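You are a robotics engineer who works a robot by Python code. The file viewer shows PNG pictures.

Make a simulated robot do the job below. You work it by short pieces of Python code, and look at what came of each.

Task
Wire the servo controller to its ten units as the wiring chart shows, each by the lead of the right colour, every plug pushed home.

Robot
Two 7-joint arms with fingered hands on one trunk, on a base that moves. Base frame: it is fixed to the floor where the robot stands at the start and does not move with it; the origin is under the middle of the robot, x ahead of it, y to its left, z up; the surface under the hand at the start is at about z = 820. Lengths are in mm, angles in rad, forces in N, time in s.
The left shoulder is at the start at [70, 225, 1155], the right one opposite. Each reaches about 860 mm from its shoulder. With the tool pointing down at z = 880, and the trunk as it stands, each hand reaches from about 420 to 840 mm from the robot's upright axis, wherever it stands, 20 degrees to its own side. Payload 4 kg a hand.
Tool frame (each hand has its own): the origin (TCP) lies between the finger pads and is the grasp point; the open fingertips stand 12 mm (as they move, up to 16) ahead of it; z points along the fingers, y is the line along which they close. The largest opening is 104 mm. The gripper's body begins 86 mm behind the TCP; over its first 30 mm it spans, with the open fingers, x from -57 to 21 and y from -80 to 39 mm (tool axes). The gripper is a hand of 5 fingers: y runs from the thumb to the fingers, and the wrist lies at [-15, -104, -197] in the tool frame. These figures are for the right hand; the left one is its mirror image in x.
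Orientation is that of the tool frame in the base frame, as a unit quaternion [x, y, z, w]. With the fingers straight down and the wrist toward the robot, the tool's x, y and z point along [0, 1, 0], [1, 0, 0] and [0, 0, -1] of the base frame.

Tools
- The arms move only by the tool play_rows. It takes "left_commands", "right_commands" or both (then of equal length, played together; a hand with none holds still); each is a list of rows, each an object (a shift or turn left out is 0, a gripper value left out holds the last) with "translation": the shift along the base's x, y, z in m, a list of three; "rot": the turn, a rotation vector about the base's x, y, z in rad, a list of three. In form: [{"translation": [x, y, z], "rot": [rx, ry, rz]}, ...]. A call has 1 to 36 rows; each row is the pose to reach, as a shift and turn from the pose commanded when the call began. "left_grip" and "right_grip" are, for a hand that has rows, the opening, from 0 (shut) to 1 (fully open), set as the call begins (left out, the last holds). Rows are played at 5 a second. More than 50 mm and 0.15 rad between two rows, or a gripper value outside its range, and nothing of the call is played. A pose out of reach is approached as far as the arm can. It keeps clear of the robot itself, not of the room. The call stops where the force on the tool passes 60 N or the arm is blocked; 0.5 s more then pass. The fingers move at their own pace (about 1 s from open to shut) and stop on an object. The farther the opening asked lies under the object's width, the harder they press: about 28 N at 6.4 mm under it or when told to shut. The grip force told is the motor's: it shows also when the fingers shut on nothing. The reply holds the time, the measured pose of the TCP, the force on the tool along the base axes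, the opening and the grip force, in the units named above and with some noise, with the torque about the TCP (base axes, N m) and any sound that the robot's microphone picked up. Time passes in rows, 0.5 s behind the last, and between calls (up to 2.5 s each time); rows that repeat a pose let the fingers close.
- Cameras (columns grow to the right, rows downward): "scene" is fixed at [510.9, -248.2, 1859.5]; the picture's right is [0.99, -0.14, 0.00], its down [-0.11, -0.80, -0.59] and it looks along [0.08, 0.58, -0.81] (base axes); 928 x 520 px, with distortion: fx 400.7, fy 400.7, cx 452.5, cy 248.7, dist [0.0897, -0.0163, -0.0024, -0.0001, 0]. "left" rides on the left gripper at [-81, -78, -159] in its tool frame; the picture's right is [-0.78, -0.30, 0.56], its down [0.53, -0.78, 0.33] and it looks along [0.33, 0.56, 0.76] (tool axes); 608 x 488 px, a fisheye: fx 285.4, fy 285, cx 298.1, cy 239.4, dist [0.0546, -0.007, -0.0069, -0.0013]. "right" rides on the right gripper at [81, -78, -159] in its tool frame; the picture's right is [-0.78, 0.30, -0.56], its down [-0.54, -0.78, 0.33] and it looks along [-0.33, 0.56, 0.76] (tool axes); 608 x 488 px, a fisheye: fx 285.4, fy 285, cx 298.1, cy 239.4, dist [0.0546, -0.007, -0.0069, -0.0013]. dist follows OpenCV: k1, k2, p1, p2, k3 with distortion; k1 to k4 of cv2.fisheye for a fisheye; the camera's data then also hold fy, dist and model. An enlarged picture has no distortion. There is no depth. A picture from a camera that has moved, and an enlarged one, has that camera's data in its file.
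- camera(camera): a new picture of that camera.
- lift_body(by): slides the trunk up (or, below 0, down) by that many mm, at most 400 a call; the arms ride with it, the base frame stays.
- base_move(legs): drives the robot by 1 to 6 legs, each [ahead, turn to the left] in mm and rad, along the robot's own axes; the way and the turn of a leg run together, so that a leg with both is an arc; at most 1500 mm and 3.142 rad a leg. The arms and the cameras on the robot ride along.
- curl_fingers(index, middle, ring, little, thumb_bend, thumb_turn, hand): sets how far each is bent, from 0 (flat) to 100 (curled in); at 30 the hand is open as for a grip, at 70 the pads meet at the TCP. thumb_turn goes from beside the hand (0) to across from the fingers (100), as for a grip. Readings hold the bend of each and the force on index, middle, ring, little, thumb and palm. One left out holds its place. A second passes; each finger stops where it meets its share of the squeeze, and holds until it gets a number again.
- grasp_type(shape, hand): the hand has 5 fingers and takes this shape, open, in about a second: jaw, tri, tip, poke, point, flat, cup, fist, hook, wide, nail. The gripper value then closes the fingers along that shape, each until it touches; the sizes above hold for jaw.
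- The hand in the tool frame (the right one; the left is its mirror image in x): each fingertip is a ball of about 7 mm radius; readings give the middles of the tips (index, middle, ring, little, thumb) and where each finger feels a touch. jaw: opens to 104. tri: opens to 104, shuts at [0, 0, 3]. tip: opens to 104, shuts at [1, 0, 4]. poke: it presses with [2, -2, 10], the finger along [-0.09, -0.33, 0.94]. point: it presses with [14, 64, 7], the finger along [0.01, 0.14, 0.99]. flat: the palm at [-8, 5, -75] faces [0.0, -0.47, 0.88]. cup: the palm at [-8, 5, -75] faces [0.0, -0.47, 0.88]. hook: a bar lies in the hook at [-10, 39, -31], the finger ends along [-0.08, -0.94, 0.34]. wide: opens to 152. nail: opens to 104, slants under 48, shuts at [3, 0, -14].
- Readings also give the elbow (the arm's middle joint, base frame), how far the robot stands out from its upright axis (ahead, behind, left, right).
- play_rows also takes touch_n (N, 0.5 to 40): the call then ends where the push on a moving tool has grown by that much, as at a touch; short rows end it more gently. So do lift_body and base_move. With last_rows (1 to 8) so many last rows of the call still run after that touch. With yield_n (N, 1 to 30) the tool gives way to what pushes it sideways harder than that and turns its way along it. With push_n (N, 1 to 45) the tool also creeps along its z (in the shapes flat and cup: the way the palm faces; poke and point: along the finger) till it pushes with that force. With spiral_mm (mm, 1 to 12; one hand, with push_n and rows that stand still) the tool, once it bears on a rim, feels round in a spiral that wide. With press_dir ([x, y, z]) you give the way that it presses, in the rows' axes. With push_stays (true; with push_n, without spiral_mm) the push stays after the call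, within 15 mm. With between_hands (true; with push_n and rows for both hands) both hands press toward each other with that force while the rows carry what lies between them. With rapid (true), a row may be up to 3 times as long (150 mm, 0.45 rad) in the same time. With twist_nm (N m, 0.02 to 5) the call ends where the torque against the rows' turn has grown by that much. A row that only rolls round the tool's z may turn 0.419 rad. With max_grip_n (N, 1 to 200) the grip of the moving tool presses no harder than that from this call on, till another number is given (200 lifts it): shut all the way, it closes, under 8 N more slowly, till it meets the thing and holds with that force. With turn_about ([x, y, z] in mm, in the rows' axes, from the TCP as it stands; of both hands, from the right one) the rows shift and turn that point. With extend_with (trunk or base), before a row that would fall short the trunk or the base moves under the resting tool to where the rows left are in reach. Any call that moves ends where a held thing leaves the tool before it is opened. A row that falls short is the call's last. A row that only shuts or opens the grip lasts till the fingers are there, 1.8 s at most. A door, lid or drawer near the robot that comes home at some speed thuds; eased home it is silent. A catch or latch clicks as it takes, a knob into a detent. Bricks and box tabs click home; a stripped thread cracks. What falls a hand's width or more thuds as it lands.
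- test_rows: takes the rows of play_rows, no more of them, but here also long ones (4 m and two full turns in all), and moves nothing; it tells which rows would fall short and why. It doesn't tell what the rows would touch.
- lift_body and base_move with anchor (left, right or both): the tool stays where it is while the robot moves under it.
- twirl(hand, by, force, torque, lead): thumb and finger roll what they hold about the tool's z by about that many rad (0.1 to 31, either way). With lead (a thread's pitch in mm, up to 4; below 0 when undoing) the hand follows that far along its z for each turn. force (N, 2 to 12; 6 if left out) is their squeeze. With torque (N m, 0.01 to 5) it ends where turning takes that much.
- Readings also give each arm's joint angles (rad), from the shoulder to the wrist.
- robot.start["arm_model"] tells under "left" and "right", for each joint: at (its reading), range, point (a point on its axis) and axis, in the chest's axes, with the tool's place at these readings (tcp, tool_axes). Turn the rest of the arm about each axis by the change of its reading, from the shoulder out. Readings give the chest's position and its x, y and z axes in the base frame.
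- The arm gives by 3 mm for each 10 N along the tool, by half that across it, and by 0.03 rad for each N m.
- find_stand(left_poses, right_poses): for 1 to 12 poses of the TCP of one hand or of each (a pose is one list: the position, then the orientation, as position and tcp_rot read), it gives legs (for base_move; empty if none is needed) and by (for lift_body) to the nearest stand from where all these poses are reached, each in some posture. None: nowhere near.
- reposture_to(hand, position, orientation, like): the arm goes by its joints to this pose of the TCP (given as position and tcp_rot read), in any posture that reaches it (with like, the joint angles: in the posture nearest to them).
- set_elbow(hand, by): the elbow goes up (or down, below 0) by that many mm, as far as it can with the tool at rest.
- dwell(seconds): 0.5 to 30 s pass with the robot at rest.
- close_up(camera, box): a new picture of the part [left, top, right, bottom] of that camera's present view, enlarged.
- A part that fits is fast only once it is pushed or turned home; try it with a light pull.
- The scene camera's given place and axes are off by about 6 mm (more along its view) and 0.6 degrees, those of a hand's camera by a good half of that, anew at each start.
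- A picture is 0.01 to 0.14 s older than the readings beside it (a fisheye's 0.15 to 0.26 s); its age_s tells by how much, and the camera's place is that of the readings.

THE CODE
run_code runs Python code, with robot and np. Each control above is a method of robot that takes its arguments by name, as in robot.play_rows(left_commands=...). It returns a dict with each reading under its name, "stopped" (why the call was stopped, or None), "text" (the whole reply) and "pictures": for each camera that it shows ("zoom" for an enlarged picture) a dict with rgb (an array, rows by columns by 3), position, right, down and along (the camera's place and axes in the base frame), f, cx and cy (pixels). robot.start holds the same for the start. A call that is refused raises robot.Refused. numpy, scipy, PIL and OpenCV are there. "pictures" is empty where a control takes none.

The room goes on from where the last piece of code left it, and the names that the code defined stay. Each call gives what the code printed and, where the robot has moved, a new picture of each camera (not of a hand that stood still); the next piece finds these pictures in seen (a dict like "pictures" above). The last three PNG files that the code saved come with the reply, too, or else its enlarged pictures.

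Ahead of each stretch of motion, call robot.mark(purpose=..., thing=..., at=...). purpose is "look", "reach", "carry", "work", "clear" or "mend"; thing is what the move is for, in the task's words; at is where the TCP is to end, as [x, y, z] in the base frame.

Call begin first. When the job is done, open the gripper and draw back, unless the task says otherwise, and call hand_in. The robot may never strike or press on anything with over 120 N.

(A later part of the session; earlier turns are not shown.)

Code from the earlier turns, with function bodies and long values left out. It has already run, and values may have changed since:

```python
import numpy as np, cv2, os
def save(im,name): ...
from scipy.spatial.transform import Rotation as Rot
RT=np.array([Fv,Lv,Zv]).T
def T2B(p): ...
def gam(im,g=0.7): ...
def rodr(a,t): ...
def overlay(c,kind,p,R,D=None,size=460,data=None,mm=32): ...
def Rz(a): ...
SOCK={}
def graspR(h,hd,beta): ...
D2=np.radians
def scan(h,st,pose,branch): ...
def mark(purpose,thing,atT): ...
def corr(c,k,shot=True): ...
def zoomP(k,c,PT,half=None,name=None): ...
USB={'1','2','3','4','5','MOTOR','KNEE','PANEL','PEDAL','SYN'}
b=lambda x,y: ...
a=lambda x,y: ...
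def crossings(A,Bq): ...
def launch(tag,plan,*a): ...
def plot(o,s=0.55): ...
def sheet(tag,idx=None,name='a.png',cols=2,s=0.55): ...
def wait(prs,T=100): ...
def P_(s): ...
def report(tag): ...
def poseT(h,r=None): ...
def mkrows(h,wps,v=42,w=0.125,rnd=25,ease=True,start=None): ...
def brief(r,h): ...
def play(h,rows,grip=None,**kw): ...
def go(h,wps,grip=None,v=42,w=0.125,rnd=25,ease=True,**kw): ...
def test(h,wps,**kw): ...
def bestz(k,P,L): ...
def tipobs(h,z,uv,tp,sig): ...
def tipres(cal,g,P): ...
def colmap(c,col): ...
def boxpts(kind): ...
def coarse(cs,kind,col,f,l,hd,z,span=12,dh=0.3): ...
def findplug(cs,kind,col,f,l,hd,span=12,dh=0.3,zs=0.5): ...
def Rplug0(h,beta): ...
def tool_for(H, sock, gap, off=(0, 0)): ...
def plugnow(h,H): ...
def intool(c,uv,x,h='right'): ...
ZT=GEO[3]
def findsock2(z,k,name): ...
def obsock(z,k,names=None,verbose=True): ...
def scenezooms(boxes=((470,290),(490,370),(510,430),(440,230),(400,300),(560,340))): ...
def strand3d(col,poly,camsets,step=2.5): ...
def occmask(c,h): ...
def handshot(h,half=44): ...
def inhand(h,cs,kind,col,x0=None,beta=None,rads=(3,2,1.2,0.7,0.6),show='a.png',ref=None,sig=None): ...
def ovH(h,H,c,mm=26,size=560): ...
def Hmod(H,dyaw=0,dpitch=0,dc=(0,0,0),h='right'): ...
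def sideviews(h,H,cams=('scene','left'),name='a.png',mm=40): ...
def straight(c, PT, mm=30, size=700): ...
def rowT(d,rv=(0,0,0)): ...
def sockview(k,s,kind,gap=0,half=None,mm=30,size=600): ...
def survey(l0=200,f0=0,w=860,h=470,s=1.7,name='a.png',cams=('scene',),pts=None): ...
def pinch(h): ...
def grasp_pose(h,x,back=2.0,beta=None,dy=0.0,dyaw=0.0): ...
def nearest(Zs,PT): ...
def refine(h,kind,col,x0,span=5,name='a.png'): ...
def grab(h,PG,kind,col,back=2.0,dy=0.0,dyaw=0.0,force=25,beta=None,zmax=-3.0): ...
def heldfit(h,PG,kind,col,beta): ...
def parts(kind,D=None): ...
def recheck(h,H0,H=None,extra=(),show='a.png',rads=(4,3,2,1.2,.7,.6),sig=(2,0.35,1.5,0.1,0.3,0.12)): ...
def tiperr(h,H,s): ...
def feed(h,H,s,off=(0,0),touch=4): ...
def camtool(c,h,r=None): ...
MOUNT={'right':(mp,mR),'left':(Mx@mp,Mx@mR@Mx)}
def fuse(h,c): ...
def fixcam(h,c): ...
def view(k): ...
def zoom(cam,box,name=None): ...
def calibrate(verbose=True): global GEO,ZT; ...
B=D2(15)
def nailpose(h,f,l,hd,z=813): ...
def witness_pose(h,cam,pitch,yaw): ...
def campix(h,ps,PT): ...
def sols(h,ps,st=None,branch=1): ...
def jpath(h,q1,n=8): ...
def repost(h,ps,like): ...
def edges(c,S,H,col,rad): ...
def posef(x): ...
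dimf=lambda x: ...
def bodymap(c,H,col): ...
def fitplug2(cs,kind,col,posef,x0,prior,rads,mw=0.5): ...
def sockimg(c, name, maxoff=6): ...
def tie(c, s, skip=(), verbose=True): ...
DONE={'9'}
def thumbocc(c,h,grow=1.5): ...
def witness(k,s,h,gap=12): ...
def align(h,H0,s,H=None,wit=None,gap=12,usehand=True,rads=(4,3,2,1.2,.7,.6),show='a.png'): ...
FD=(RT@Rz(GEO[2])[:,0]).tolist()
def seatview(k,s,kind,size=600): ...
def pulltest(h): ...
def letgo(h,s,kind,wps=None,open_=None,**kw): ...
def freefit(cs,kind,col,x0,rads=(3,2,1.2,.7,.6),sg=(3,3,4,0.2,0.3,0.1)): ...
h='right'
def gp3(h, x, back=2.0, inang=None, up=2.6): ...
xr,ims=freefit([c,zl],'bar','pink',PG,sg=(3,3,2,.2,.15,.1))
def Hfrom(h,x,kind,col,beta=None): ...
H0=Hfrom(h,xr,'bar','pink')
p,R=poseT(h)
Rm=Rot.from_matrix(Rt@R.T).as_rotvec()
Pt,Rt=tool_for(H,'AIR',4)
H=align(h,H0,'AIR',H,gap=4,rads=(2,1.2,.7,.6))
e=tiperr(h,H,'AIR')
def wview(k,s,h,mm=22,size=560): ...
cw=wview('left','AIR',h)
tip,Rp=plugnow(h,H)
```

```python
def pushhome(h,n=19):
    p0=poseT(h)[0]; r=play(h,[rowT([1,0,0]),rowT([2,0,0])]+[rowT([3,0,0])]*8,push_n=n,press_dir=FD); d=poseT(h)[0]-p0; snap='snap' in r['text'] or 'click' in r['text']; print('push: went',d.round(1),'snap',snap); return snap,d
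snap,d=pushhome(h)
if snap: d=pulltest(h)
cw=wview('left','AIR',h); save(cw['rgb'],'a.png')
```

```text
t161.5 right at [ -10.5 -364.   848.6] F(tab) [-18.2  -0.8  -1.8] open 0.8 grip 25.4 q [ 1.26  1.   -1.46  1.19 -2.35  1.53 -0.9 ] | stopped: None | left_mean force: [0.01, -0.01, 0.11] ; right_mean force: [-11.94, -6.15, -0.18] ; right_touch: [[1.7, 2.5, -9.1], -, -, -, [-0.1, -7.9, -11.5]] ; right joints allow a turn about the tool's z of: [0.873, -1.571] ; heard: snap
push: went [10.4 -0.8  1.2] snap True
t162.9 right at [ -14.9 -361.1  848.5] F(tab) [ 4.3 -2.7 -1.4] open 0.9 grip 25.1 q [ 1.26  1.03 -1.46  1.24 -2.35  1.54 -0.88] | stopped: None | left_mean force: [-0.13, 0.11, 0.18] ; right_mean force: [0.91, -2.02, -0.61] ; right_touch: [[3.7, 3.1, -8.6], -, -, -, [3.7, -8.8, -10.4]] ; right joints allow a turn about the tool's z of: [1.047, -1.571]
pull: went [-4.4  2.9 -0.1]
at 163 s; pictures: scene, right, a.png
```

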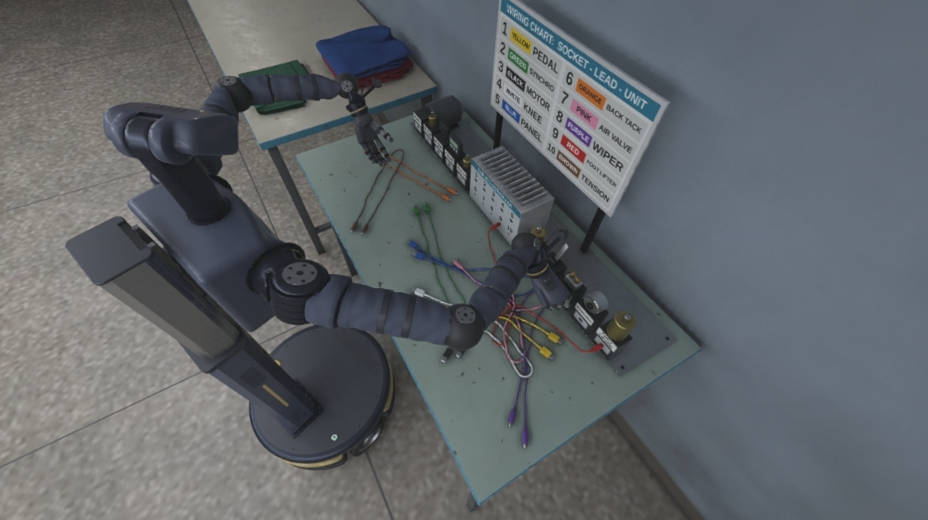

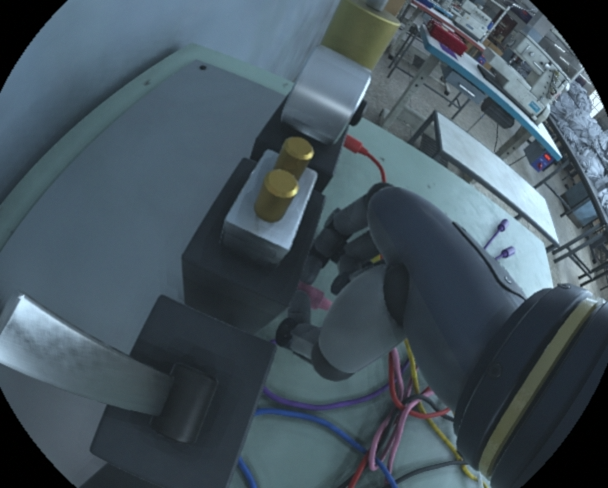

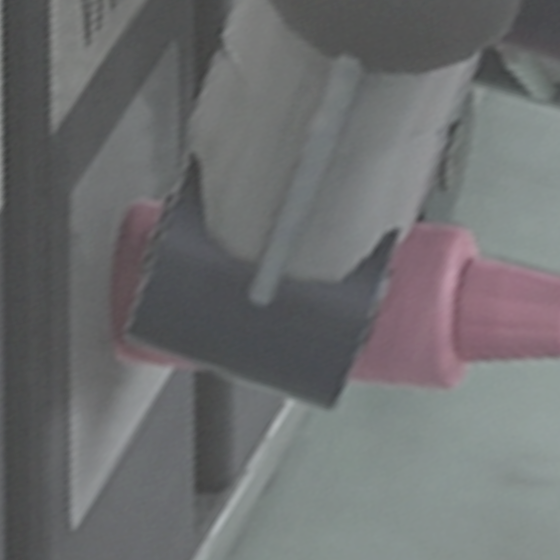

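```python
def sceneplug(kind,col,f,l,hd,span=14,dh=0.35,half=60):
    c=corr(zoomP('scene',view('scene'),[f,l,ZT+6],half),'scene'); x,pr=findplug([c],kind,col,f,l,hd,span=span,dh=dh); return x,overlay(c,kind,*pr,size=520,mm=50)
PG,im=sceneplug('bar','pink',-183,-98,D2(101))
tgt,Rg=grasp_pose(h,PG,back=1)
p,R=poseT(h); Rm=Rot.from_matrix(Rg@R.T).as_rotvec(); Ri=lambda t:Rot.from_rotvec(Rm*t).as_matrix()@R
r=letgo(h,'AIR','bar',[(p+[-45,10,50],Ri(0.08))],v=25) if False else None
wps=[(p+[-3,0,24],R),(p+[-45,10,50],Ri(0.08)),(tgt+[0,-15,55],Ri(0.97)),(tgt+[0,0,15],Rg)]
def letgo2(h,s,kind,wps,nxt=None,open_=None,v=40,w=0.125,rnd=25):
    # open, rise off the plug slowly, then flow on along wps
    p,R=poseT(h); mark('clear',"plug in socket "+s,p+[-30,0,45])
    a=[rowT([0.5,0,0])]*2+[rowT(d) for d in ([0,0,4],[-1,0,12],[-4,0,24],[-14,0,37],[-30,0,45])]
    op=(open_ or (21 if kind=='bar' else 25))/104
    if nxt is None:
        r=play(h,a,grip=op); DONE.add(s); return r
    r=play(h,a,grip=op); DONE.add(s); mark(*nxt)
    return go(h,wps,v=v,w=w,rnd=rnd)
r=letgo2(h,'AIR','bar',[(tgt+[10,-25,60],Ri(0.95)),(tgt+[0,0,15],Rg)],nxt=('reach','pink lead, second plug',tgt),rnd=35)
PG=refine(h,'bar','pink',PG,name='b.png')
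save(np.hstack([im,seatview('left','AIR','bar',520)]),'a.png')
```

```text
pink score 0.99 [-184.3  -98.1  825.5] hd 100.7 pitch 0.6 roll 0.0
t166.5 right at [ -47.3 -362.5  892. ] F(tab) [-0.3 -0.4  0.5] open 22.0 grip 0.1 q [ 1.31  1.14 -1.43  1.46 -2.33  1.66 -0.86] | stopped: None | right joints allow a turn about the tool's z of: [2.269, -1.745]
t170.4 right at [-182.9  -98.8  829.4] F(tab) [0.  0.5 0.9] open 22.0 grip 0.1 q [ 1.17  1.27 -1.58  2.08 -2.43  0.79 -1.8 ] | stopped: None | right joints allow a turn about the tool's z of: [5.585, -0.349]
pink score 0.87 [-185.4  -98.8  825.9] hd 101.4 pitch 1.9 roll 0.0
in tool [ 0.2 -2.1  3.5]
at 170 s; pictures: scene, right, b.png, a.png
```

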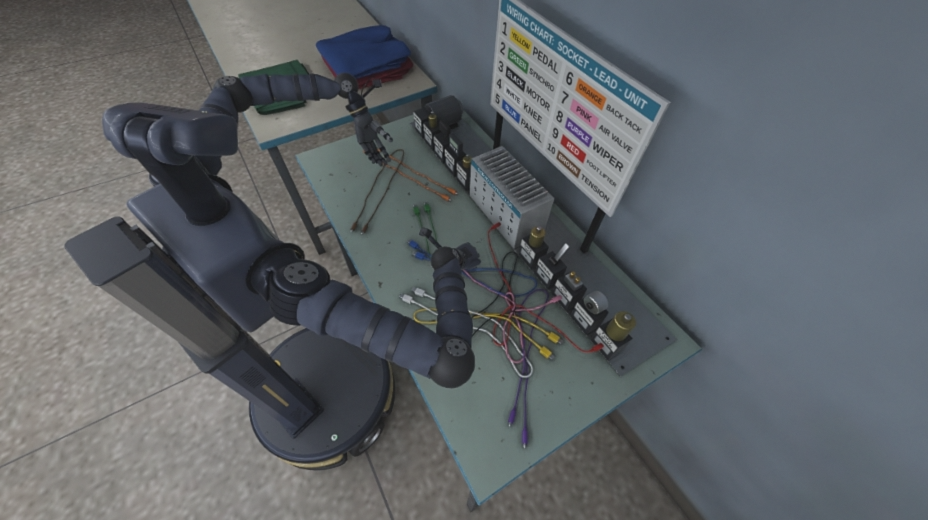

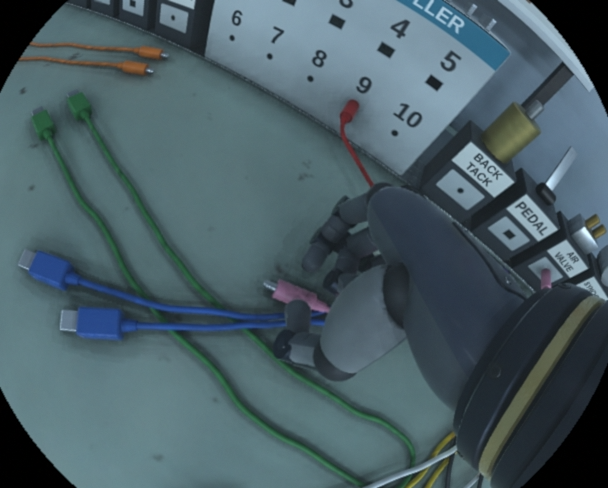

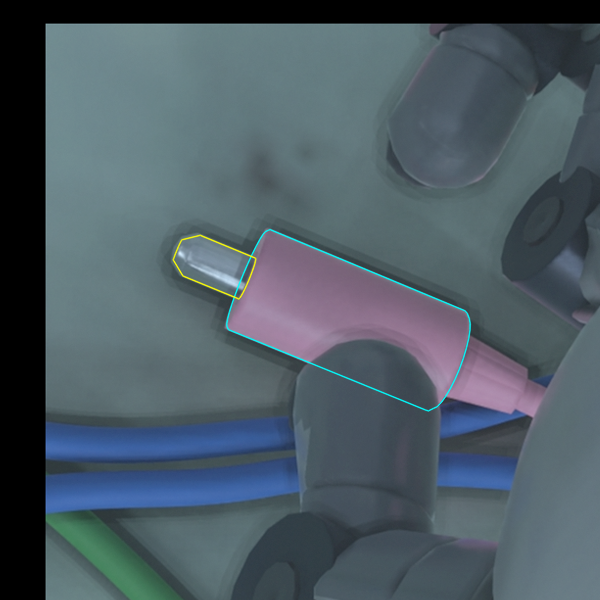

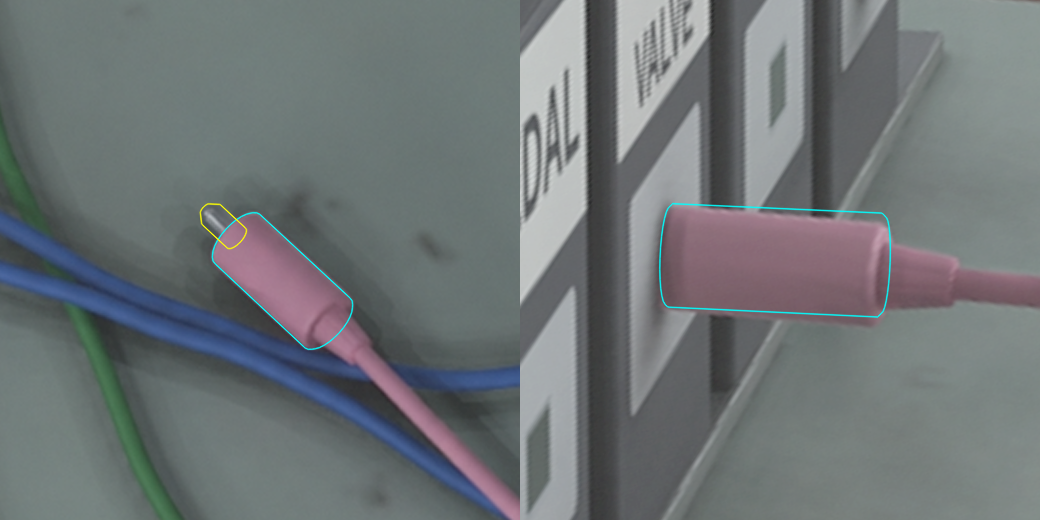

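```python
H0=grab(h,PG,'bar','pink',back=1.5,dy=-1.0,zmax=-4.5)
```

```text
t172.4 right at [-185.2  -98.9  816.9] F(tab) [-0.9 -0.9  2.4] open 21.3 grip 0.1 q [ 1.13  1.26 -1.58  2.06 -2.48  0.75 -1.77] | stopped: stopped in row 8 (right hand): the force on the tool changed by as much as was asked; the commanded pose now lies on the row's line, as far along as the tool got | right joints allow a turn about the tool's z of: [5.585, -0.349] ; stopped in row 8 (right hand): the force on the tool changed by as much as was asked; the commanded pose now lies on the row's line, as far along as the tool got
t174.8 right at [-185.   -98.6  816.6] F(tab) [0.4 0.2 2.4] open 4.3 grip 24.9 q [ 1.13  1.26 -1.58  2.06 -2.48  0.75 -1.77] | stopped: None | left_mean force: [0.0, 0.01, 0.2] ; right_mean force: [0.18, 0.14, 2.86] ; right_touch: [[3.6, 3.9, -9.4], -, -, -, [5.0, -7.7, -10.1]] ; right joints allow a turn about the tool's z of: [5.585, -0.349]
[4.1, 8.7, -12.7] [3.2, -11.7, -14.5] [24.2, 0.0, 0.0, 0.1, 22.0, 0.0]
pink score 0.88 [-186.2  -98.   826.5] hd 102.5 pitch 1.0 roll 0.0
in hand: centre [  5.1   -1.87 -10.1 ] pinch in plug [-2.4 -0.3  3. ] yaw pitch roll [1.6 0.9 0.1] sd [0.17 0.17 0.32] [0.5 0.8 0.1]
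at 175 s; pictures: scene, right, a.png
```

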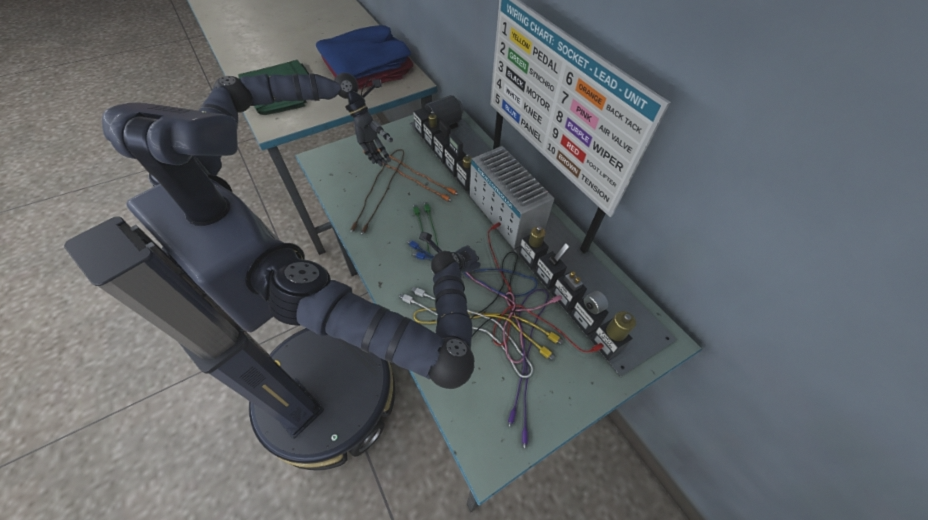

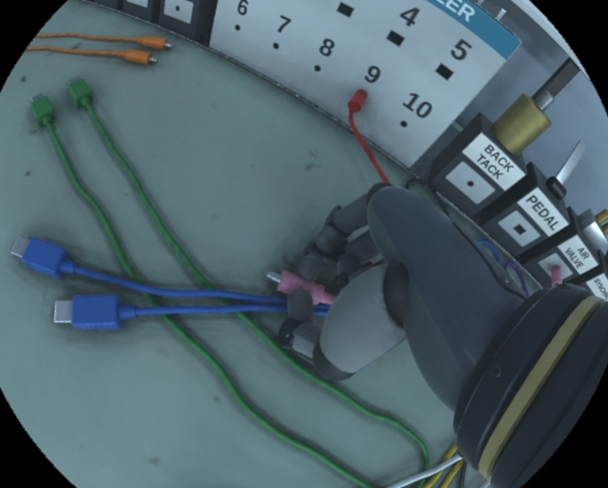

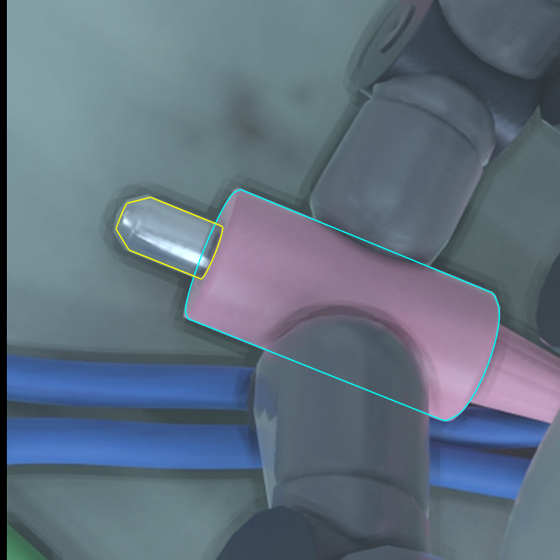

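```python
p,R=poseT(h)
mark('carry','pink lead, second plug to socket 7',tool_for(H0,'7',-9)[0])
wps=[(p+[0,0,26],R),(np.array([-140,-10,862.]),graspR(h,D2(88),B)),(np.array([-105,70,866.]),graspR(h,D2(78),B))]
r=go(h,wps,v=26,rnd=25)
H=recheck(h,H0,show='b.png',sig=(2,0.6,1.5,0.1,0.3,0.12))
SV=survey(l0=300,f0=20,w=960,h=500,s=1.3)
```

```text
t177.4 right at [-104.6   70.3  864.8] F(tab) [-0.  -0.6 -0.3] open 3.2 grip 14.6 q [ 1.26  0.63 -1.46  1.72 -2.5   1.34 -1.37] | stopped: None | right_touch: [[3.5, 3.7, -10.5], -, -, -, [2.9, -7.8, -11.7]] ; right joints allow a turn about the tool's z of: [5.061, -1.047]
in hand: centre [ 4.49 -2.59 -9.17] pinch in plug [-2.5 -0.5  4.5] yaw pitch roll [ 1.4 -0.6  0.1] sd [0.2  0.2  0.38] [0.7 1.3 0.1]
at 178 s; pictures: scene, right, b.png, a.png
```

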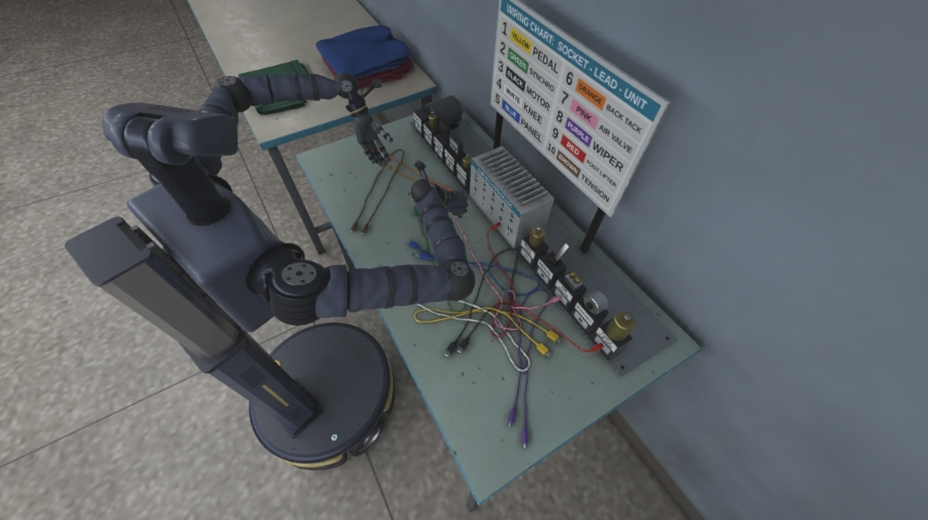

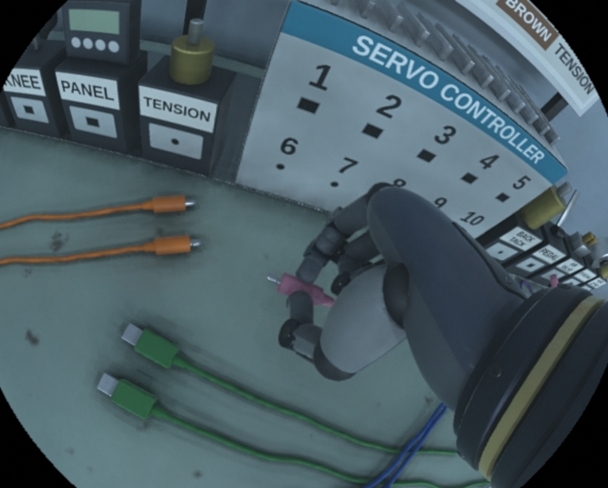

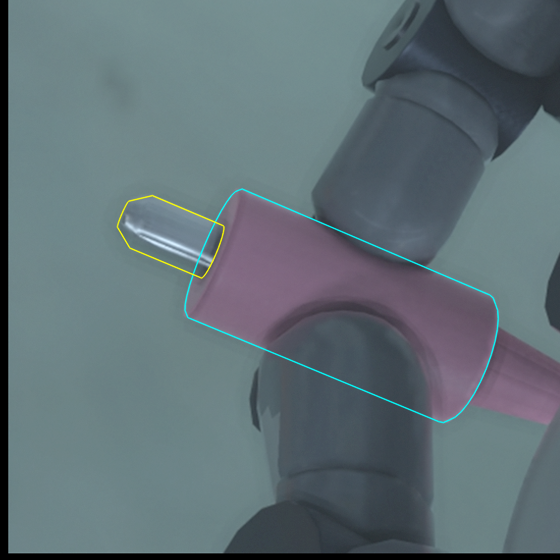

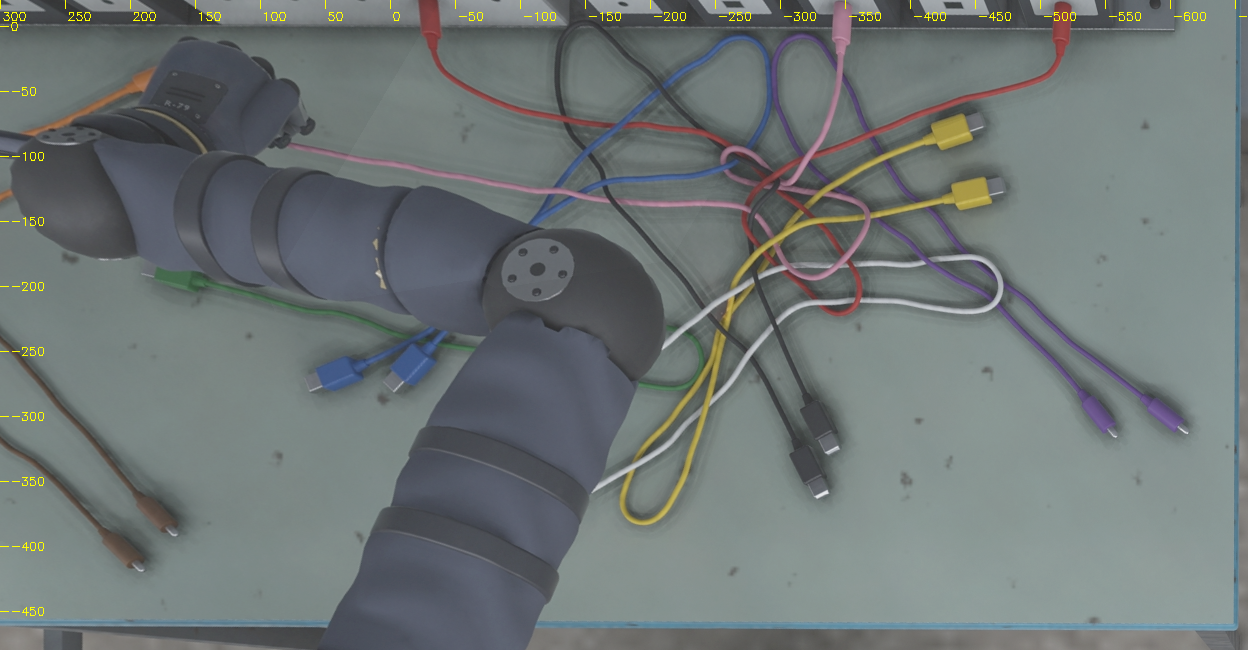

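```python
Pt,Rt=tool_for(H,'7',36)
wps=[(np.array([-95,118,864.]),graspR(h,D2(62),B)),(np.array([-80,80,860.]),graspR(h,D2(15),B)),(Pt,Rt)]
r=go(h,wps,v=24,rnd=25)
H=recheck(h,H0,H,show='b.png',sig=(2,0.6,1.5,0.1,0.3,0.12))
Pt,Rt=tool_for(H,'7',12)
r=go(h,[(Pt,Rt)],v=12,w=0.05)
H=align(h,H0,'7',H,gap=12,usehand=False)
```

```text
t180.9 right at [-59.5  43.9 854.3] F(tab) [ 0.8  0.  -0.4] open 3.0 grip 25.2 q [ 1.38  0.12 -1.59  0.87 -2.19  1.9  -0.44] | stopped: None | right_touch: [[3.2, 3.7, -11.0], -, -, -, [3.1, -7.8, -10.7]] ; right joints allow a turn about the tool's z of: [0.524, -2.618]
in hand: centre [ 4.94 -2.3  -9.4 ] pinch in plug [-2.6 -0.8  4.3] yaw pitch roll [ 2.1 -2.1  0.1] sd [0.2  0.21 0.38] [0.7 1.4 0.1]
t182.6 right at [-37.2  44.1 853.2] F(tab) [-0.  -0.5  0. ] open 3.0 grip 25.2 q [ 1.4   0.04 -1.6   0.64 -2.19  1.83 -0.57] | stopped: None | right_touch: [[2.5, 4.3, -10.3], -, -, -, [3.2, -7.4, -11.8]] ; right joints allow a turn about the tool's z of: [0.175, -2.443]
tie left ['6 1.9', '7 1.9', '8 1.9'] spread [0.2 0.1 0.2]
in hand [ 4.3 -2.3 -9. ] ypr [ 2.3 -0.6  0.1] delta [-1.1  0.6 -1.2] sd [1.1 0.9 0.1] [0.6 0.9 0.7]
tip depth -13.7 left 0.4 up -1.8 | yaw 0.3 pitch -1.4 roll 0.3
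at 183 s; pictures: scene, right, b.png, a.png
```

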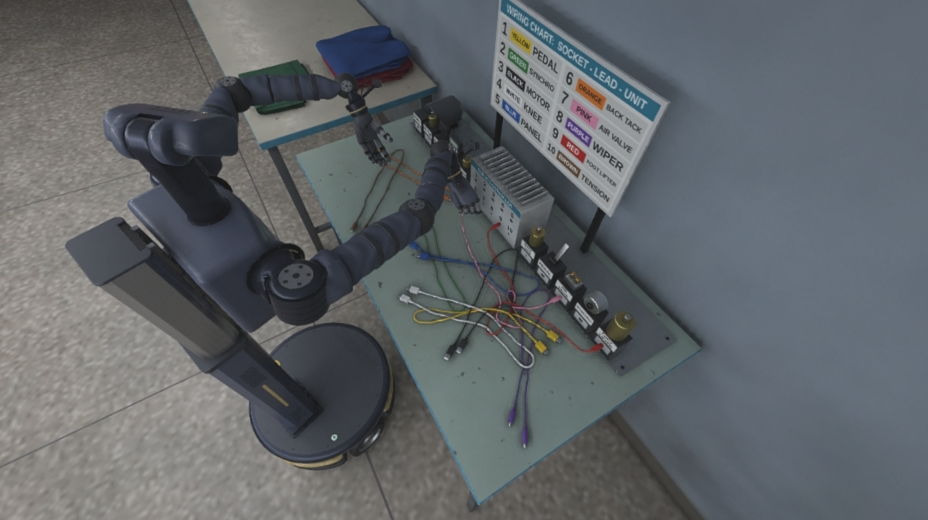

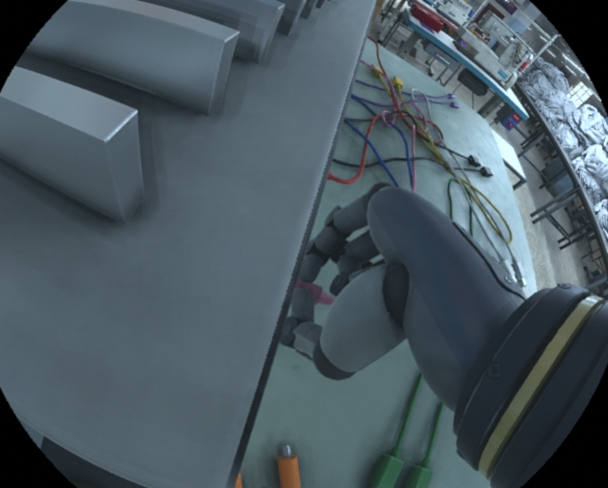

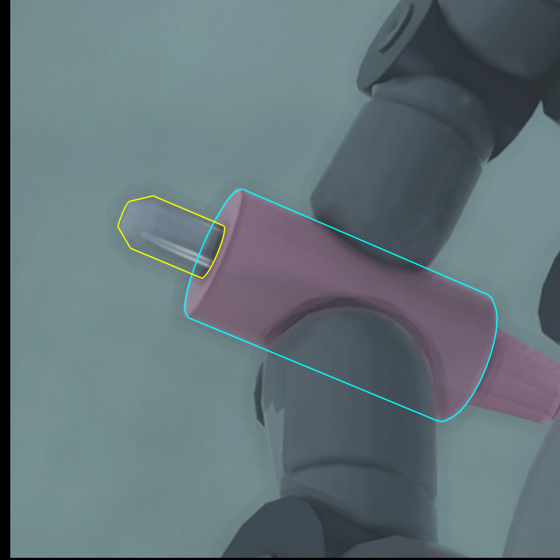

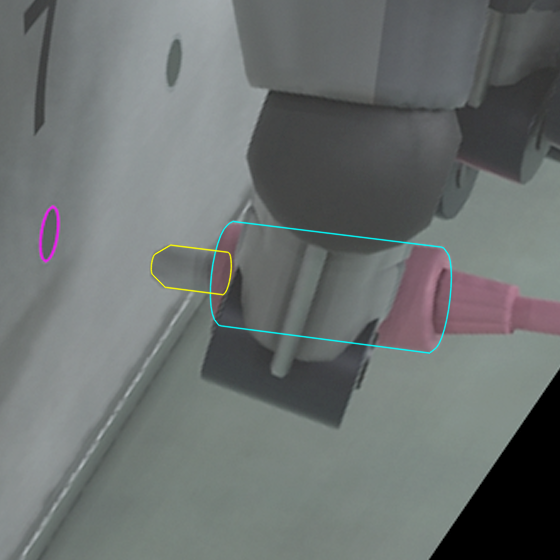

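```python
test(h,[tool_for(H,'7',-15)],v=5)
Pt,Rt=tool_for(H,'7',4)
r=go(h,[(Pt,Rt)],v=8,w=0.05)
H=align(h,H0,'7',H,gap=4,usehand=False,rads=(2,1.2,.7,.6))
e=tiperr(h,H,'7')
if abs(e[1])<3 and abs(e[2])<3:
    mark('work','pink plug into socket 7',tool_for(H,'7',-9)[0])
    e=feed(h,H,'7',touch=3)
    save(wview('left','7',h)['rgb'],'b.png')
```

```text
8 rows: every row is in reach
right fingertips at the last pose, as now bent (base frame): [[730.0, 622.0, 867.0], [705.0, 624.0, 910.0], [687.0, 619.0, 913.0], [675.0, 617.0, 915.0], [722.0, 639.0, 870.0]]
t183.9 right at [-27.5  45.8 855.5] F(tab) [ 0.2 -0.2  0. ] open 2.4 grip 25.0 q [ 1.4   0.01 -1.61  0.57 -2.2   1.79 -0.6 ] | stopped: None | right_touch: [[3.3, 4.4, -9.7], -, -, -, [2.5, -7.0, -10.3]] ; right joints allow a turn about the tool's z of: [0.175, -2.443]
tie left ['6 1.9', '7 2.0', '8 1.9'] spread [0.2 0.  0.2]
in hand [ 3.7 -2.4 -8.5] ypr [ 2.2 -1.7  0.1] delta [-0.9  0.5 -1.1] sd [1.1 1.5 0.1] [0.6 0.9 0.7]
tip depth -4.8 left 1.8 up 0.4 | yaw 0.1 pitch 0.8 roll 0.1
tip depth -4.8 left 1.8 up 0.4 | yaw 0.1 pitch 0.8 roll 0.1
t185.7 right at [-21.1  43.5 855. ] F(tab) [ 0.2 -0.3  0.4] open 2.4 grip 25.0 q [ 1.4  -0.03 -1.61  0.48 -2.2   1.77 -0.65] | stopped: stopped in row 7 (right hand): the force on the tool changed by as much as was asked; the commanded pose now lies on the row's line, as far along as the tool got | right_touch: [[1.5, 3.8, -8.3], -, -, -, [1.7, -6.9, -10.7]] ; right joints allow a turn about the tool's z of: [0.0, -2.443] ; stopped in row 7 (right hand): the force on the tool changed by as much as was asked; the commanded pose now lies on the row's line, as far along as the tool got
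tip depth 1.7 left -0.4 up 0.0 | yaw 0.3 pitch 0.4 roll -0.1
at 186 s; pictures: scene, right, a.png, b.png
```

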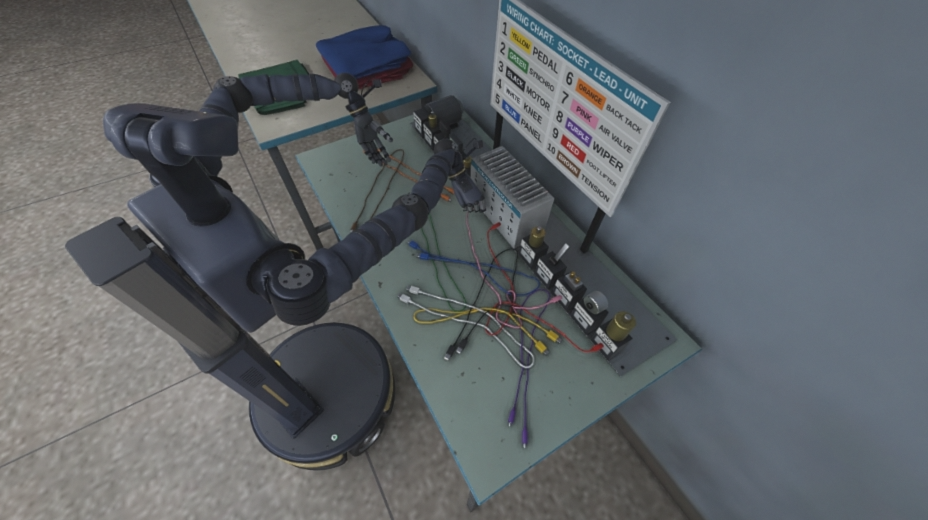

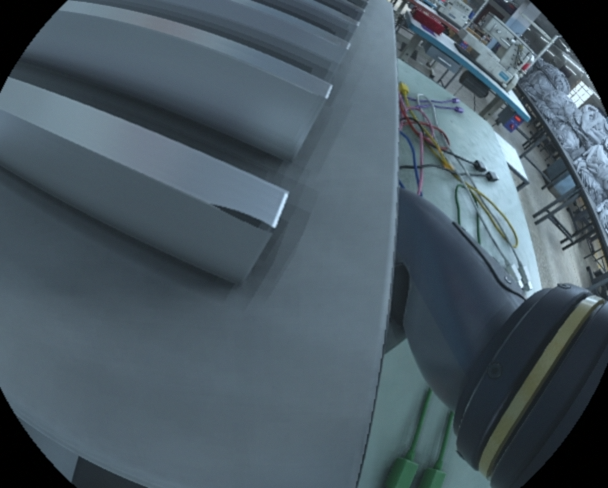

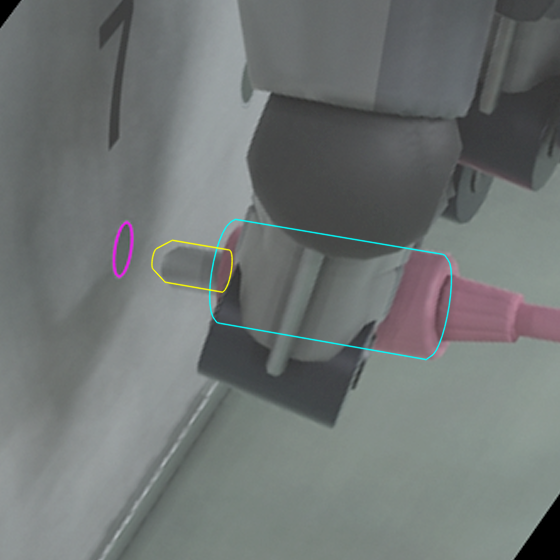

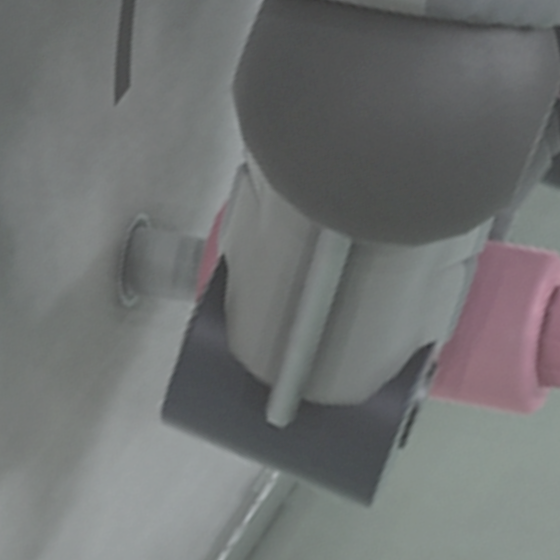

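```python
snap,d=pushhome(h)
if snap: d=pulltest(h)
save(wview('left','7',h)['rgb'],'a.png')
```

```text
t187.0 right at [-12.6  43.  856. ] F(tab) [-8.3 -0.9  1.1] open 2.2 grip 24.7 q [ 1.4  -0.12 -1.62  0.27 -2.2   1.7  -0.74] | stopped: None | left_mean force: [0.26, -0.08, 0.0] ; right_mean force: [-7.79, -5.26, 1.58] ; right_touch: [[1.1, 3.6, -8.5], -, -, -, [1.3, -7.3, -9.9]] ; right hand out of reach, approached as far as the arm can: row 5 (row 5: the arm is stretched; short by 0.0 mm and 0.0 rad) ; right joints allow a turn about the tool's z of: [0.0, 0.0] ; heard: snap
push: went [ 8.5 -0.4  1. ] snap True
t188.3 right at [-14.9  41.8 854.7] F(tab) [4.9 1.  1.2] open 2.1 grip 24.8 q [ 1.4  -0.07 -1.62  0.37 -2.2   1.74 -0.7 ] | stopped: None | left_mean force: [0.05, 0.17, 0.15] ; right_mean force: [1.76, 1.95, 1.29] ; right_touch: [[0.7, 3.3, -9.5], -, -, -, [2.3, -7.7, -10.2]] ; right joints allow a turn about the tool's z of: [0.0, -2.443]
pull: went [-2.3 -1.2 -1.3]
at 188 s; pictures: scene, right, a.png
```

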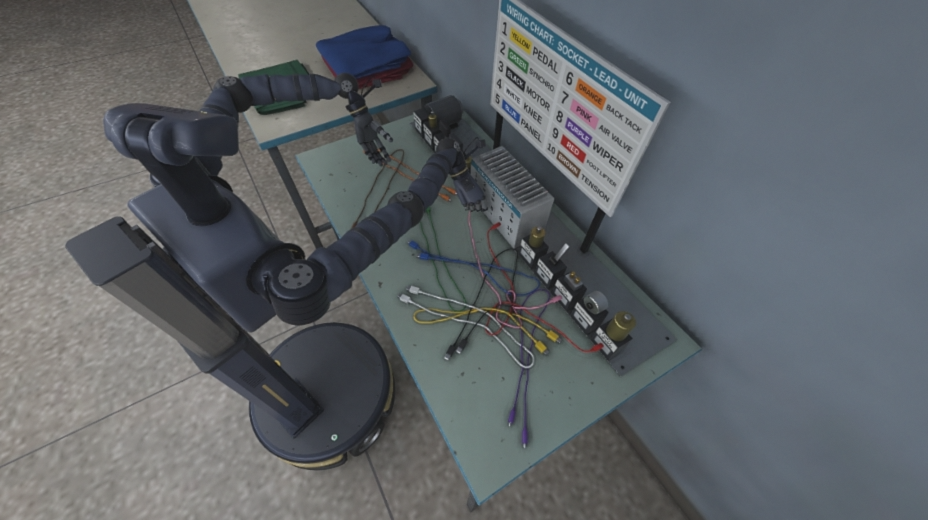

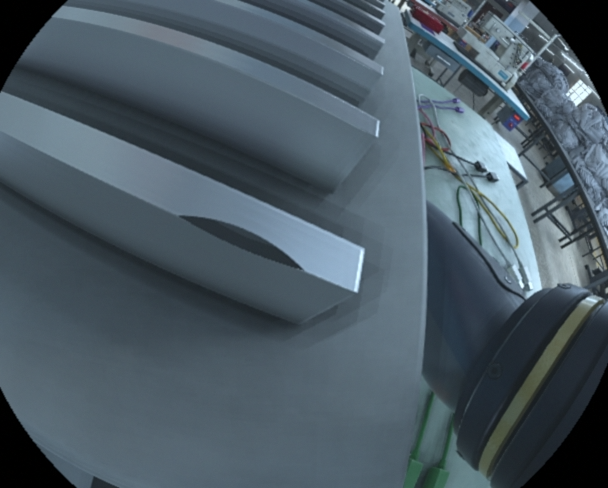

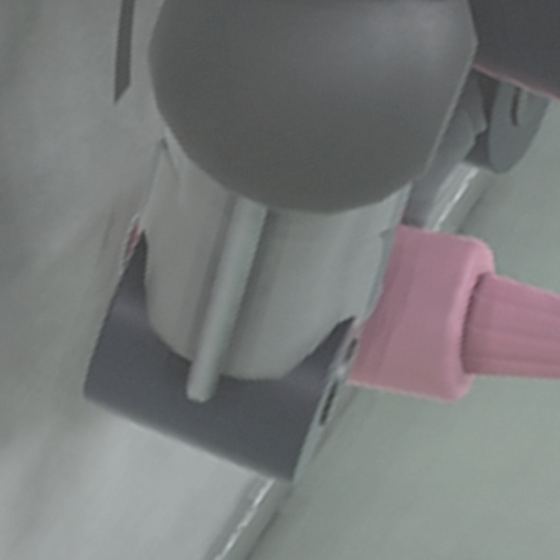

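```python
def Hnom(h,kind='bar',col='brown'):
    sx=1 if h=='right' else -1; c=np.array([4.0*sx,-1.5,-11.]); return dict(x=np.r_[c,0,0,0],c=c,R=Rplug0(h,B),kind=kind,col=col,beta=B)
PL=dict(B1=(-403,204,-134),B2=(-372,180,-140),O1=(-38,177,-68),O2=(-75,165,-70),U1=(-298,-546,-145),U2=(-298,-597,-128),K=(-345,-330,-150),Y=(-105,-450,-75))
def table(h,sts,names,br=1):
    print(h,'branch',br,' '*14,' '.join('%-15s'%n for n in names))
    for st in sts:
        print('%-24s'%str(st),' '.join(scan(h,np.array(list(st)+[1156],float),nailpose(h,*PL[n]) if n in PL else tool_for(Hnom(h,'usb' if n in USB else 'bar'),n,-15),br) for n in names))
table('left',[(-738,13,a) for a in (0.3,0,-0.3,-0.6,-0.9,-1.2)],['B1','B2','10','TENS','O1','6','BACK','U1','U2','8'])
table('left',[(-700,13,a) for a in (0.6,0.3,0,-0.3,-0.6,-0.9)],['B1','B2','10','TENS','O1','6','BACK','U1','U2','8'])
table('right',[(-738,13,0.3),(-700,25,0.3),(-700,25,0.6),(-700,25,0)],['B1','B2','10','TENS','O1','6','BACK','U1','U2','8'])
```

```text
left branch 1                B1              B2              10              TENS            O1              6               BACK            U1              U2              8              
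(-738, 13, 0.3)            10.. 40 m0.18   40.. 40 m0.09    none            none          -50.. 50 m0.43    none            none            none            none            none        
(-738, 13, 0)               0.. 70 m0.20   20.. 60 m0.09    none         -120.. 50 m0.43  -50.. 50 m0.57    none            none            none            none            none        
(-738, 13, -0.3)          -30.. 70 m0.08  -30.. 70 m0.16    none         -120.. 50 m0.44  -40.. 60 m0.47 -120.. 50 m0.42    none            none            none         -120.. 50 m0.40
(-738, 13, -0.6)          -30.. 70 m0.07  -30.. 70 m0.11 -120.. 50 m0.35  -30.. 70 m0.42  -30.. 70 m0.36 -120.. 40 m0.35    none            none            none         -120.. 50 m0.39
(-738, 13, -0.9)          -30.. 70 m0.12  -30.. 70 m0.18 -120.. 40 m0.35  -30.. 70 m0.68  -30.. 50 m0.35  -10.. 70 m0.33 -120.. 50 m0.32  -70.. 50 m0.60 -100.. 50 m0.32    0.. 70 m0.29
(-738, 13, -1.2)            none          -30..-20 m0.03    0.. 70 m0.27  -30.. 70 m0.54  -30.. 50 m0.28  -20.. 70 m0.64 -120.. 40 m0.31  -50.. 40 m0.62 -120.. 50 m0.58    0.. 70 m0.60
left branch 1                B1              B2              10              TENS            O1              6               BACK            U1              U2              8              
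(-700, 13, 0.6)            40.. 50 m0.14  -30.. 50 m0.24    none            none            none            none            none            none            none            none        
(-700, 13, 0.3)             0.. 30 m0.25   20.. 40 m0.06    none            none          -50.. 50 m0.55    none            none            none            none            none        
(-700, 13, 0)               0.. 70 m0.10   10.. 60 m0.20    none         -110.. 50 m0.46  -40.. 50 m0.52  -90.. 50 m0.31    none            none            none            none        
(-700, 13, -0.3)          -30.. 70 m0.00  -30.. 70 m0.06    none         -120.. 40 m0.40  -40.. 60 m0.38 -120.. 50 m0.40    none            none            none         -110.. 50 m0.38
(-700, 13, -0.6)          -30.. 70 m0.02  -30.. 70 m0.03 -120.. 50 m0.33  -10.. 70 m0.38  -30.. 60 m0.28    0.. 50 m0.31    none            none            none         -120.. 40 m0.36
(-700, 13, -0.9)            none          -30.. 70 m0.12 -120.. 40 m0.31  -20.. 70 m0.66  -30.. 50 m0.28    0.. 70 m0.42 -120.. 50 m0.30  -60.. 50 m0.58  -40.. 50 m0.32    0.. 70 m0.26
right branch 1                B1              B2              10              TENS            O1              6               BACK            U1              U2              8              
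(-738, 13, 0.3)           -50.. 60 m0.58  -40.. 50 m0.69 -120.. 50 m0.41    none            none            none         -120.. 50 m0.46    0.. 40 m0.25   10.. 50 m0.22 -120.. 50 m0.43
(-700, 25, 0.3)           -40.. 60 m0.62  -40.. 50 m0.67 -120.. 50 m0.38    none            none         -110.. 50 m0.30  -30.. 40 m0.43    0.. 70 m0.24   10.. 40 m0.25 -120.. 50 m0.40
(-700, 25, 0.6)           -30.. 50 m0.55  -30.. 40 m0.54  -10.. 60 m0.33 -120.. 50 m0.31    none         -120.. 50 m0.35  -20.. 70 m0.39   10.. 70 m0.43    0.. 70 m0.29    0.. 40 m0.32
(-700, 25, 0)             -50.. 40 m0.24  -50.. 50 m0.33 -100.. 50 m0.42    none            none            none         -120.. 50 m0.48    0.. 50 m0.24   10.. 50 m0.19    none
at 188 s; pictures: none, as the robot has not moved
```

```python
PL.update(G1=(-155,158,76),G2=(-191,165,80),W1=(-332,-126,120),BL=(-262,35,115))
sts=[(-670,-170,-0.4),(-670,-170,-0.6),(-690,-170,-0.5),(-700,-200,-0.5),(-660,-200,-0.3),(-700,-150,-0.7)]
table('left',sts,['B1','B2','O2','U1','U2','K','Y','G1','W1','BL'])
table('left',sts,['10','8','6','BACK','PEDAL','TENS','WIPER','MOTOR','1','5'])
print(MOUNT)
for st in sts:
    print(st,[scan('right',np.array(list(st)+[1156],float),witness_pose('right',cam,20,14),b) for cam in ((-150,-560,1100),(-150,-660,1100)) for b in (1,-1)])
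print(witness_pose('right',(-150,-560,1100),20,14),witness_pose('left',(-150,460,1100),20,14))
print([ (j['range']) for j in robot.start['arm_model']['left']['joints']] if 'joints' in robot.start['arm_model']['left'] else robot.start['arm_model']['left'])
```

```text
left branch 1                B1              B2              O2              U1              U2              K               Y               G1              W1              BL             
(-670, -170, -0.4)        -30.. 70 m0.34  -30.. 70 m0.42  -30.. 70 m0.46  -50.. 60 m0.42  -40.. 40 m0.22  -30.. 30 m0.29  -30.. 60 m0.45   10.. 70 m0.23  -30.. 40 m0.49  -20.. 70 m0.45
(-670, -170, -0.6)        -30.. 70 m0.24  -30.. 70 m0.24  -30.. 70 m0.44  -40.. 60 m0.49  -40.. 60 m0.43  -30.. 10 m0.15  -30.. 50 m0.53   10.. 70 m0.51  -30.. 60 m0.35  -10.. 70 m0.52
(-690, -170, -0.5)        -30.. 70 m0.27  -30.. 70 m0.36  -30.. 70 m0.46  -40.. 60 m0.54  -40.. 60 m0.36  -30.. 30 m0.26  -30.. 50 m0.55   10.. 70 m0.23  -30.. 50 m0.48  -20.. 70 m0.43
(-700, -200, -0.5)        -30.. 70 m0.30  -30.. 70 m0.38  -40.. 70 m0.51  -40.. 60 m0.55  -50.. 60 m0.42  -30.. 20 m0.22  -30.. 50 m0.54   10.. 70 m0.21  -30.. 60 m0.48  -10.. 70 m0.44
(-660, -200, -0.3)        -30.. 70 m0.41  -30.. 70 m0.47  -30.. 70 m0.52  -40.. 50 m0.39  -40.. 30 m0.19  -30.. 30 m0.27  -30.. 60 m0.40   10.. 70 m0.24  -30.. 40 m0.50  -20.. 70 m0.46
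(-700, -150, -0.7)        -30.. 70 m0.23  -30.. 70 m0.24  -30.. 70 m0.42  -40.. 50 m0.52  -40.. 60 m0.51  -30.. 20 m0.18  -30.. 50 m0.54   10.. 70 m0.61  -30.. 70 m0.40  -10.. 70 m0.58
left branch 1                10              8               6               BACK            PEDAL           TENS            WIPER           MOTOR           1               5              
(-670, -170, -0.4)          0.. 50 m0.36  -10.. 50 m0.34  -30.. 60 m0.43 -110.. 50 m0.36 -100.. 50 m0.32  -30.. 70 m0.44 -120.. 70 m0.71 -120.. 40 m0.70  -10.. 60 m0.30 -120.. 50 m0.33
(-670, -170, -0.6)          0.. 50 m0.28  -10.. 70 m0.34  -20.. 70 m0.43    0.. 40 m0.35 -120.. 50 m0.32  -30.. 70 m0.71 -120.. 70 m0.78 -120.. 70 m0.69  -10.. 70 m0.52 -120.. 50 m0.20
(-690, -170, -0.5)          0.. 40 m0.33  -10.. 60 m0.36  -30.. 70 m0.40 -120.. 50 m0.37 -120.. 50 m0.33  -30.. 70 m0.47 -120.. 70 m0.86 -120.. 40 m0.54 -120.. 70 m0.40 -120.. 40 m0.30
(-700, -200, -0.5)        -10.. 40 m0.32  -20.. 60 m0.39  -30.. 70 m0.39 -120.. 50 m0.38 -120.. 50 m0.35  -30.. 70 m0.53 -120.. 70 m0.80    none         -120.. 70 m0.44 -120.. 40 m0.27
(-660, -200, -0.3)        -10.. 50 m0.37  -10.. 40 m0.36  -30.. 60 m0.45 -110.. 50 m0.38 -100.. 50 m0.33  -30.. 70 m0.48 -120.. 70 m0.75 -120.. 50 m0.49 -120.. 60 m0.37 -110.. 50 m0.34
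(-700, -150, -0.7)          0.. 60 m0.29  -10.. 70 m0.35  -30.. 70 m0.57 -120.. 40 m0.34 -120.. 50 m0.33  -30.. 70 m0.73 -120.. 70 m0.76 -120.. 70 m0.57  -10.. 70 m0.56 -120.. 60 m0.21
{'right': (array([  80.987,  -77.769, -159.003]), array([[-0.776,  0.296, -0.557],
       [-0.535, -0.776,  0.333],
       [-0.333,  0.556,  0.761]])), 'left': (array([ -80.987,  -77.769, -159.003]), array([[-0.776, -0.296,  0.557],
       [ 0.535, -0.776,  0.333],
       [ 0.333,  0.556,  0.761]]))}
(-670, -170, -0.4) [' -60.. 40 m0.84', ' -60.. 40 m0.79', ' -60.. 40 m0.75', ' -60.. 40 m0.70']
(-670, -170, -0.6) [' -70.. 50 m0.79', ' -70.. 40 m0.79', ' -60.. 50 m0.72', ' -60.. 40 m0.64']
(-690, -170, -0.5) [' -70.. 50 m0.80', ' -70.. 40 m0.80', ' -60.. 50 m0.74', ' -60.. 40 m0.65']
(-700, -200, -0.5) [' -70.. 50 m0.82', ' -70.. 40 m0.82', ' -70.. 50 m0.78', ' -70.. 40 m0.69']
(-660, -200, -0.3) [' -60.. 40 m0.71', ' -60.. 40 m0.71', ' -60.. 50 m0.76', ' -60.. 40 m0.76']
(-700, -150, -0.7) [' -80.. 60 m0.55', ' -80.. 40 m0.55', '-100.. 50 m0.52', '-100.. 40 m0.52']
(array([-198.869, -421.241,  972.539]), array([[ 0.97 , -0.083,  0.227],
       [-0.242, -0.332,  0.912],
       [ 0.   , -0.94 , -0.342]])) (array([-198.869,  321.241,  972.539]), array([[-0.97 , -0.083,  0.227],
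       [-0.242,  0.332, -0.912],
       [ 0.   , -0.94 , -0.342]]))
{'at': [-0.11048, 1.46259, 1.07774, 1.8682, 1.5886, -1.89805, 0.21258], 'range': [[-1.15192, 2.96706], [-0.40143, 2.56563], [-2.56563, 2.56563], [0.03491, 2.51327], [-2.86234, 2.86234], [-2.00713, 2.00713], [-3.00197, 3.00197]], 'point': [[69.8, 154.7, 0.1], [69.8, 224.7, 0.1], [68.7, 323.2, -10.5], [77.2, 554.7, -18.9], [134.4, 554.4, 64.6], [249.4, 512.1, 236.2], [282.5, 512.1, 192.3]], 'axis': [[0.0, -1.0, -0.0002], [0.9939, 0.0, -0.11], [0.0119, -0.9942, 0.1072], [0.8238, -0.051, -0.5646], [-0.5453, 0.2004, -0.8139], [-0.1694, -0.9773, -0.1272], [-0.602, 0.0004, 0.7985]], 'slides': [False, False, False, False, False, False, False], 'tcp': [353.9, 497.1, 39.0], 'tool_axes': [[0.0009, 1.0, 0.0002], [1.0, -0.0009, 0.0002], [0.0002, 0.0002, -1.0]]}
at 188 s; pictures: none, as the robot has not moved
```

```python
SV=survey(l0=660,f0=20,w=680,h=500,s=1.7)
cl=view('left'); save(gam(cl['rgb']),'b.png')
```

```text
at 188 s; pictures: a.png, b.png
```

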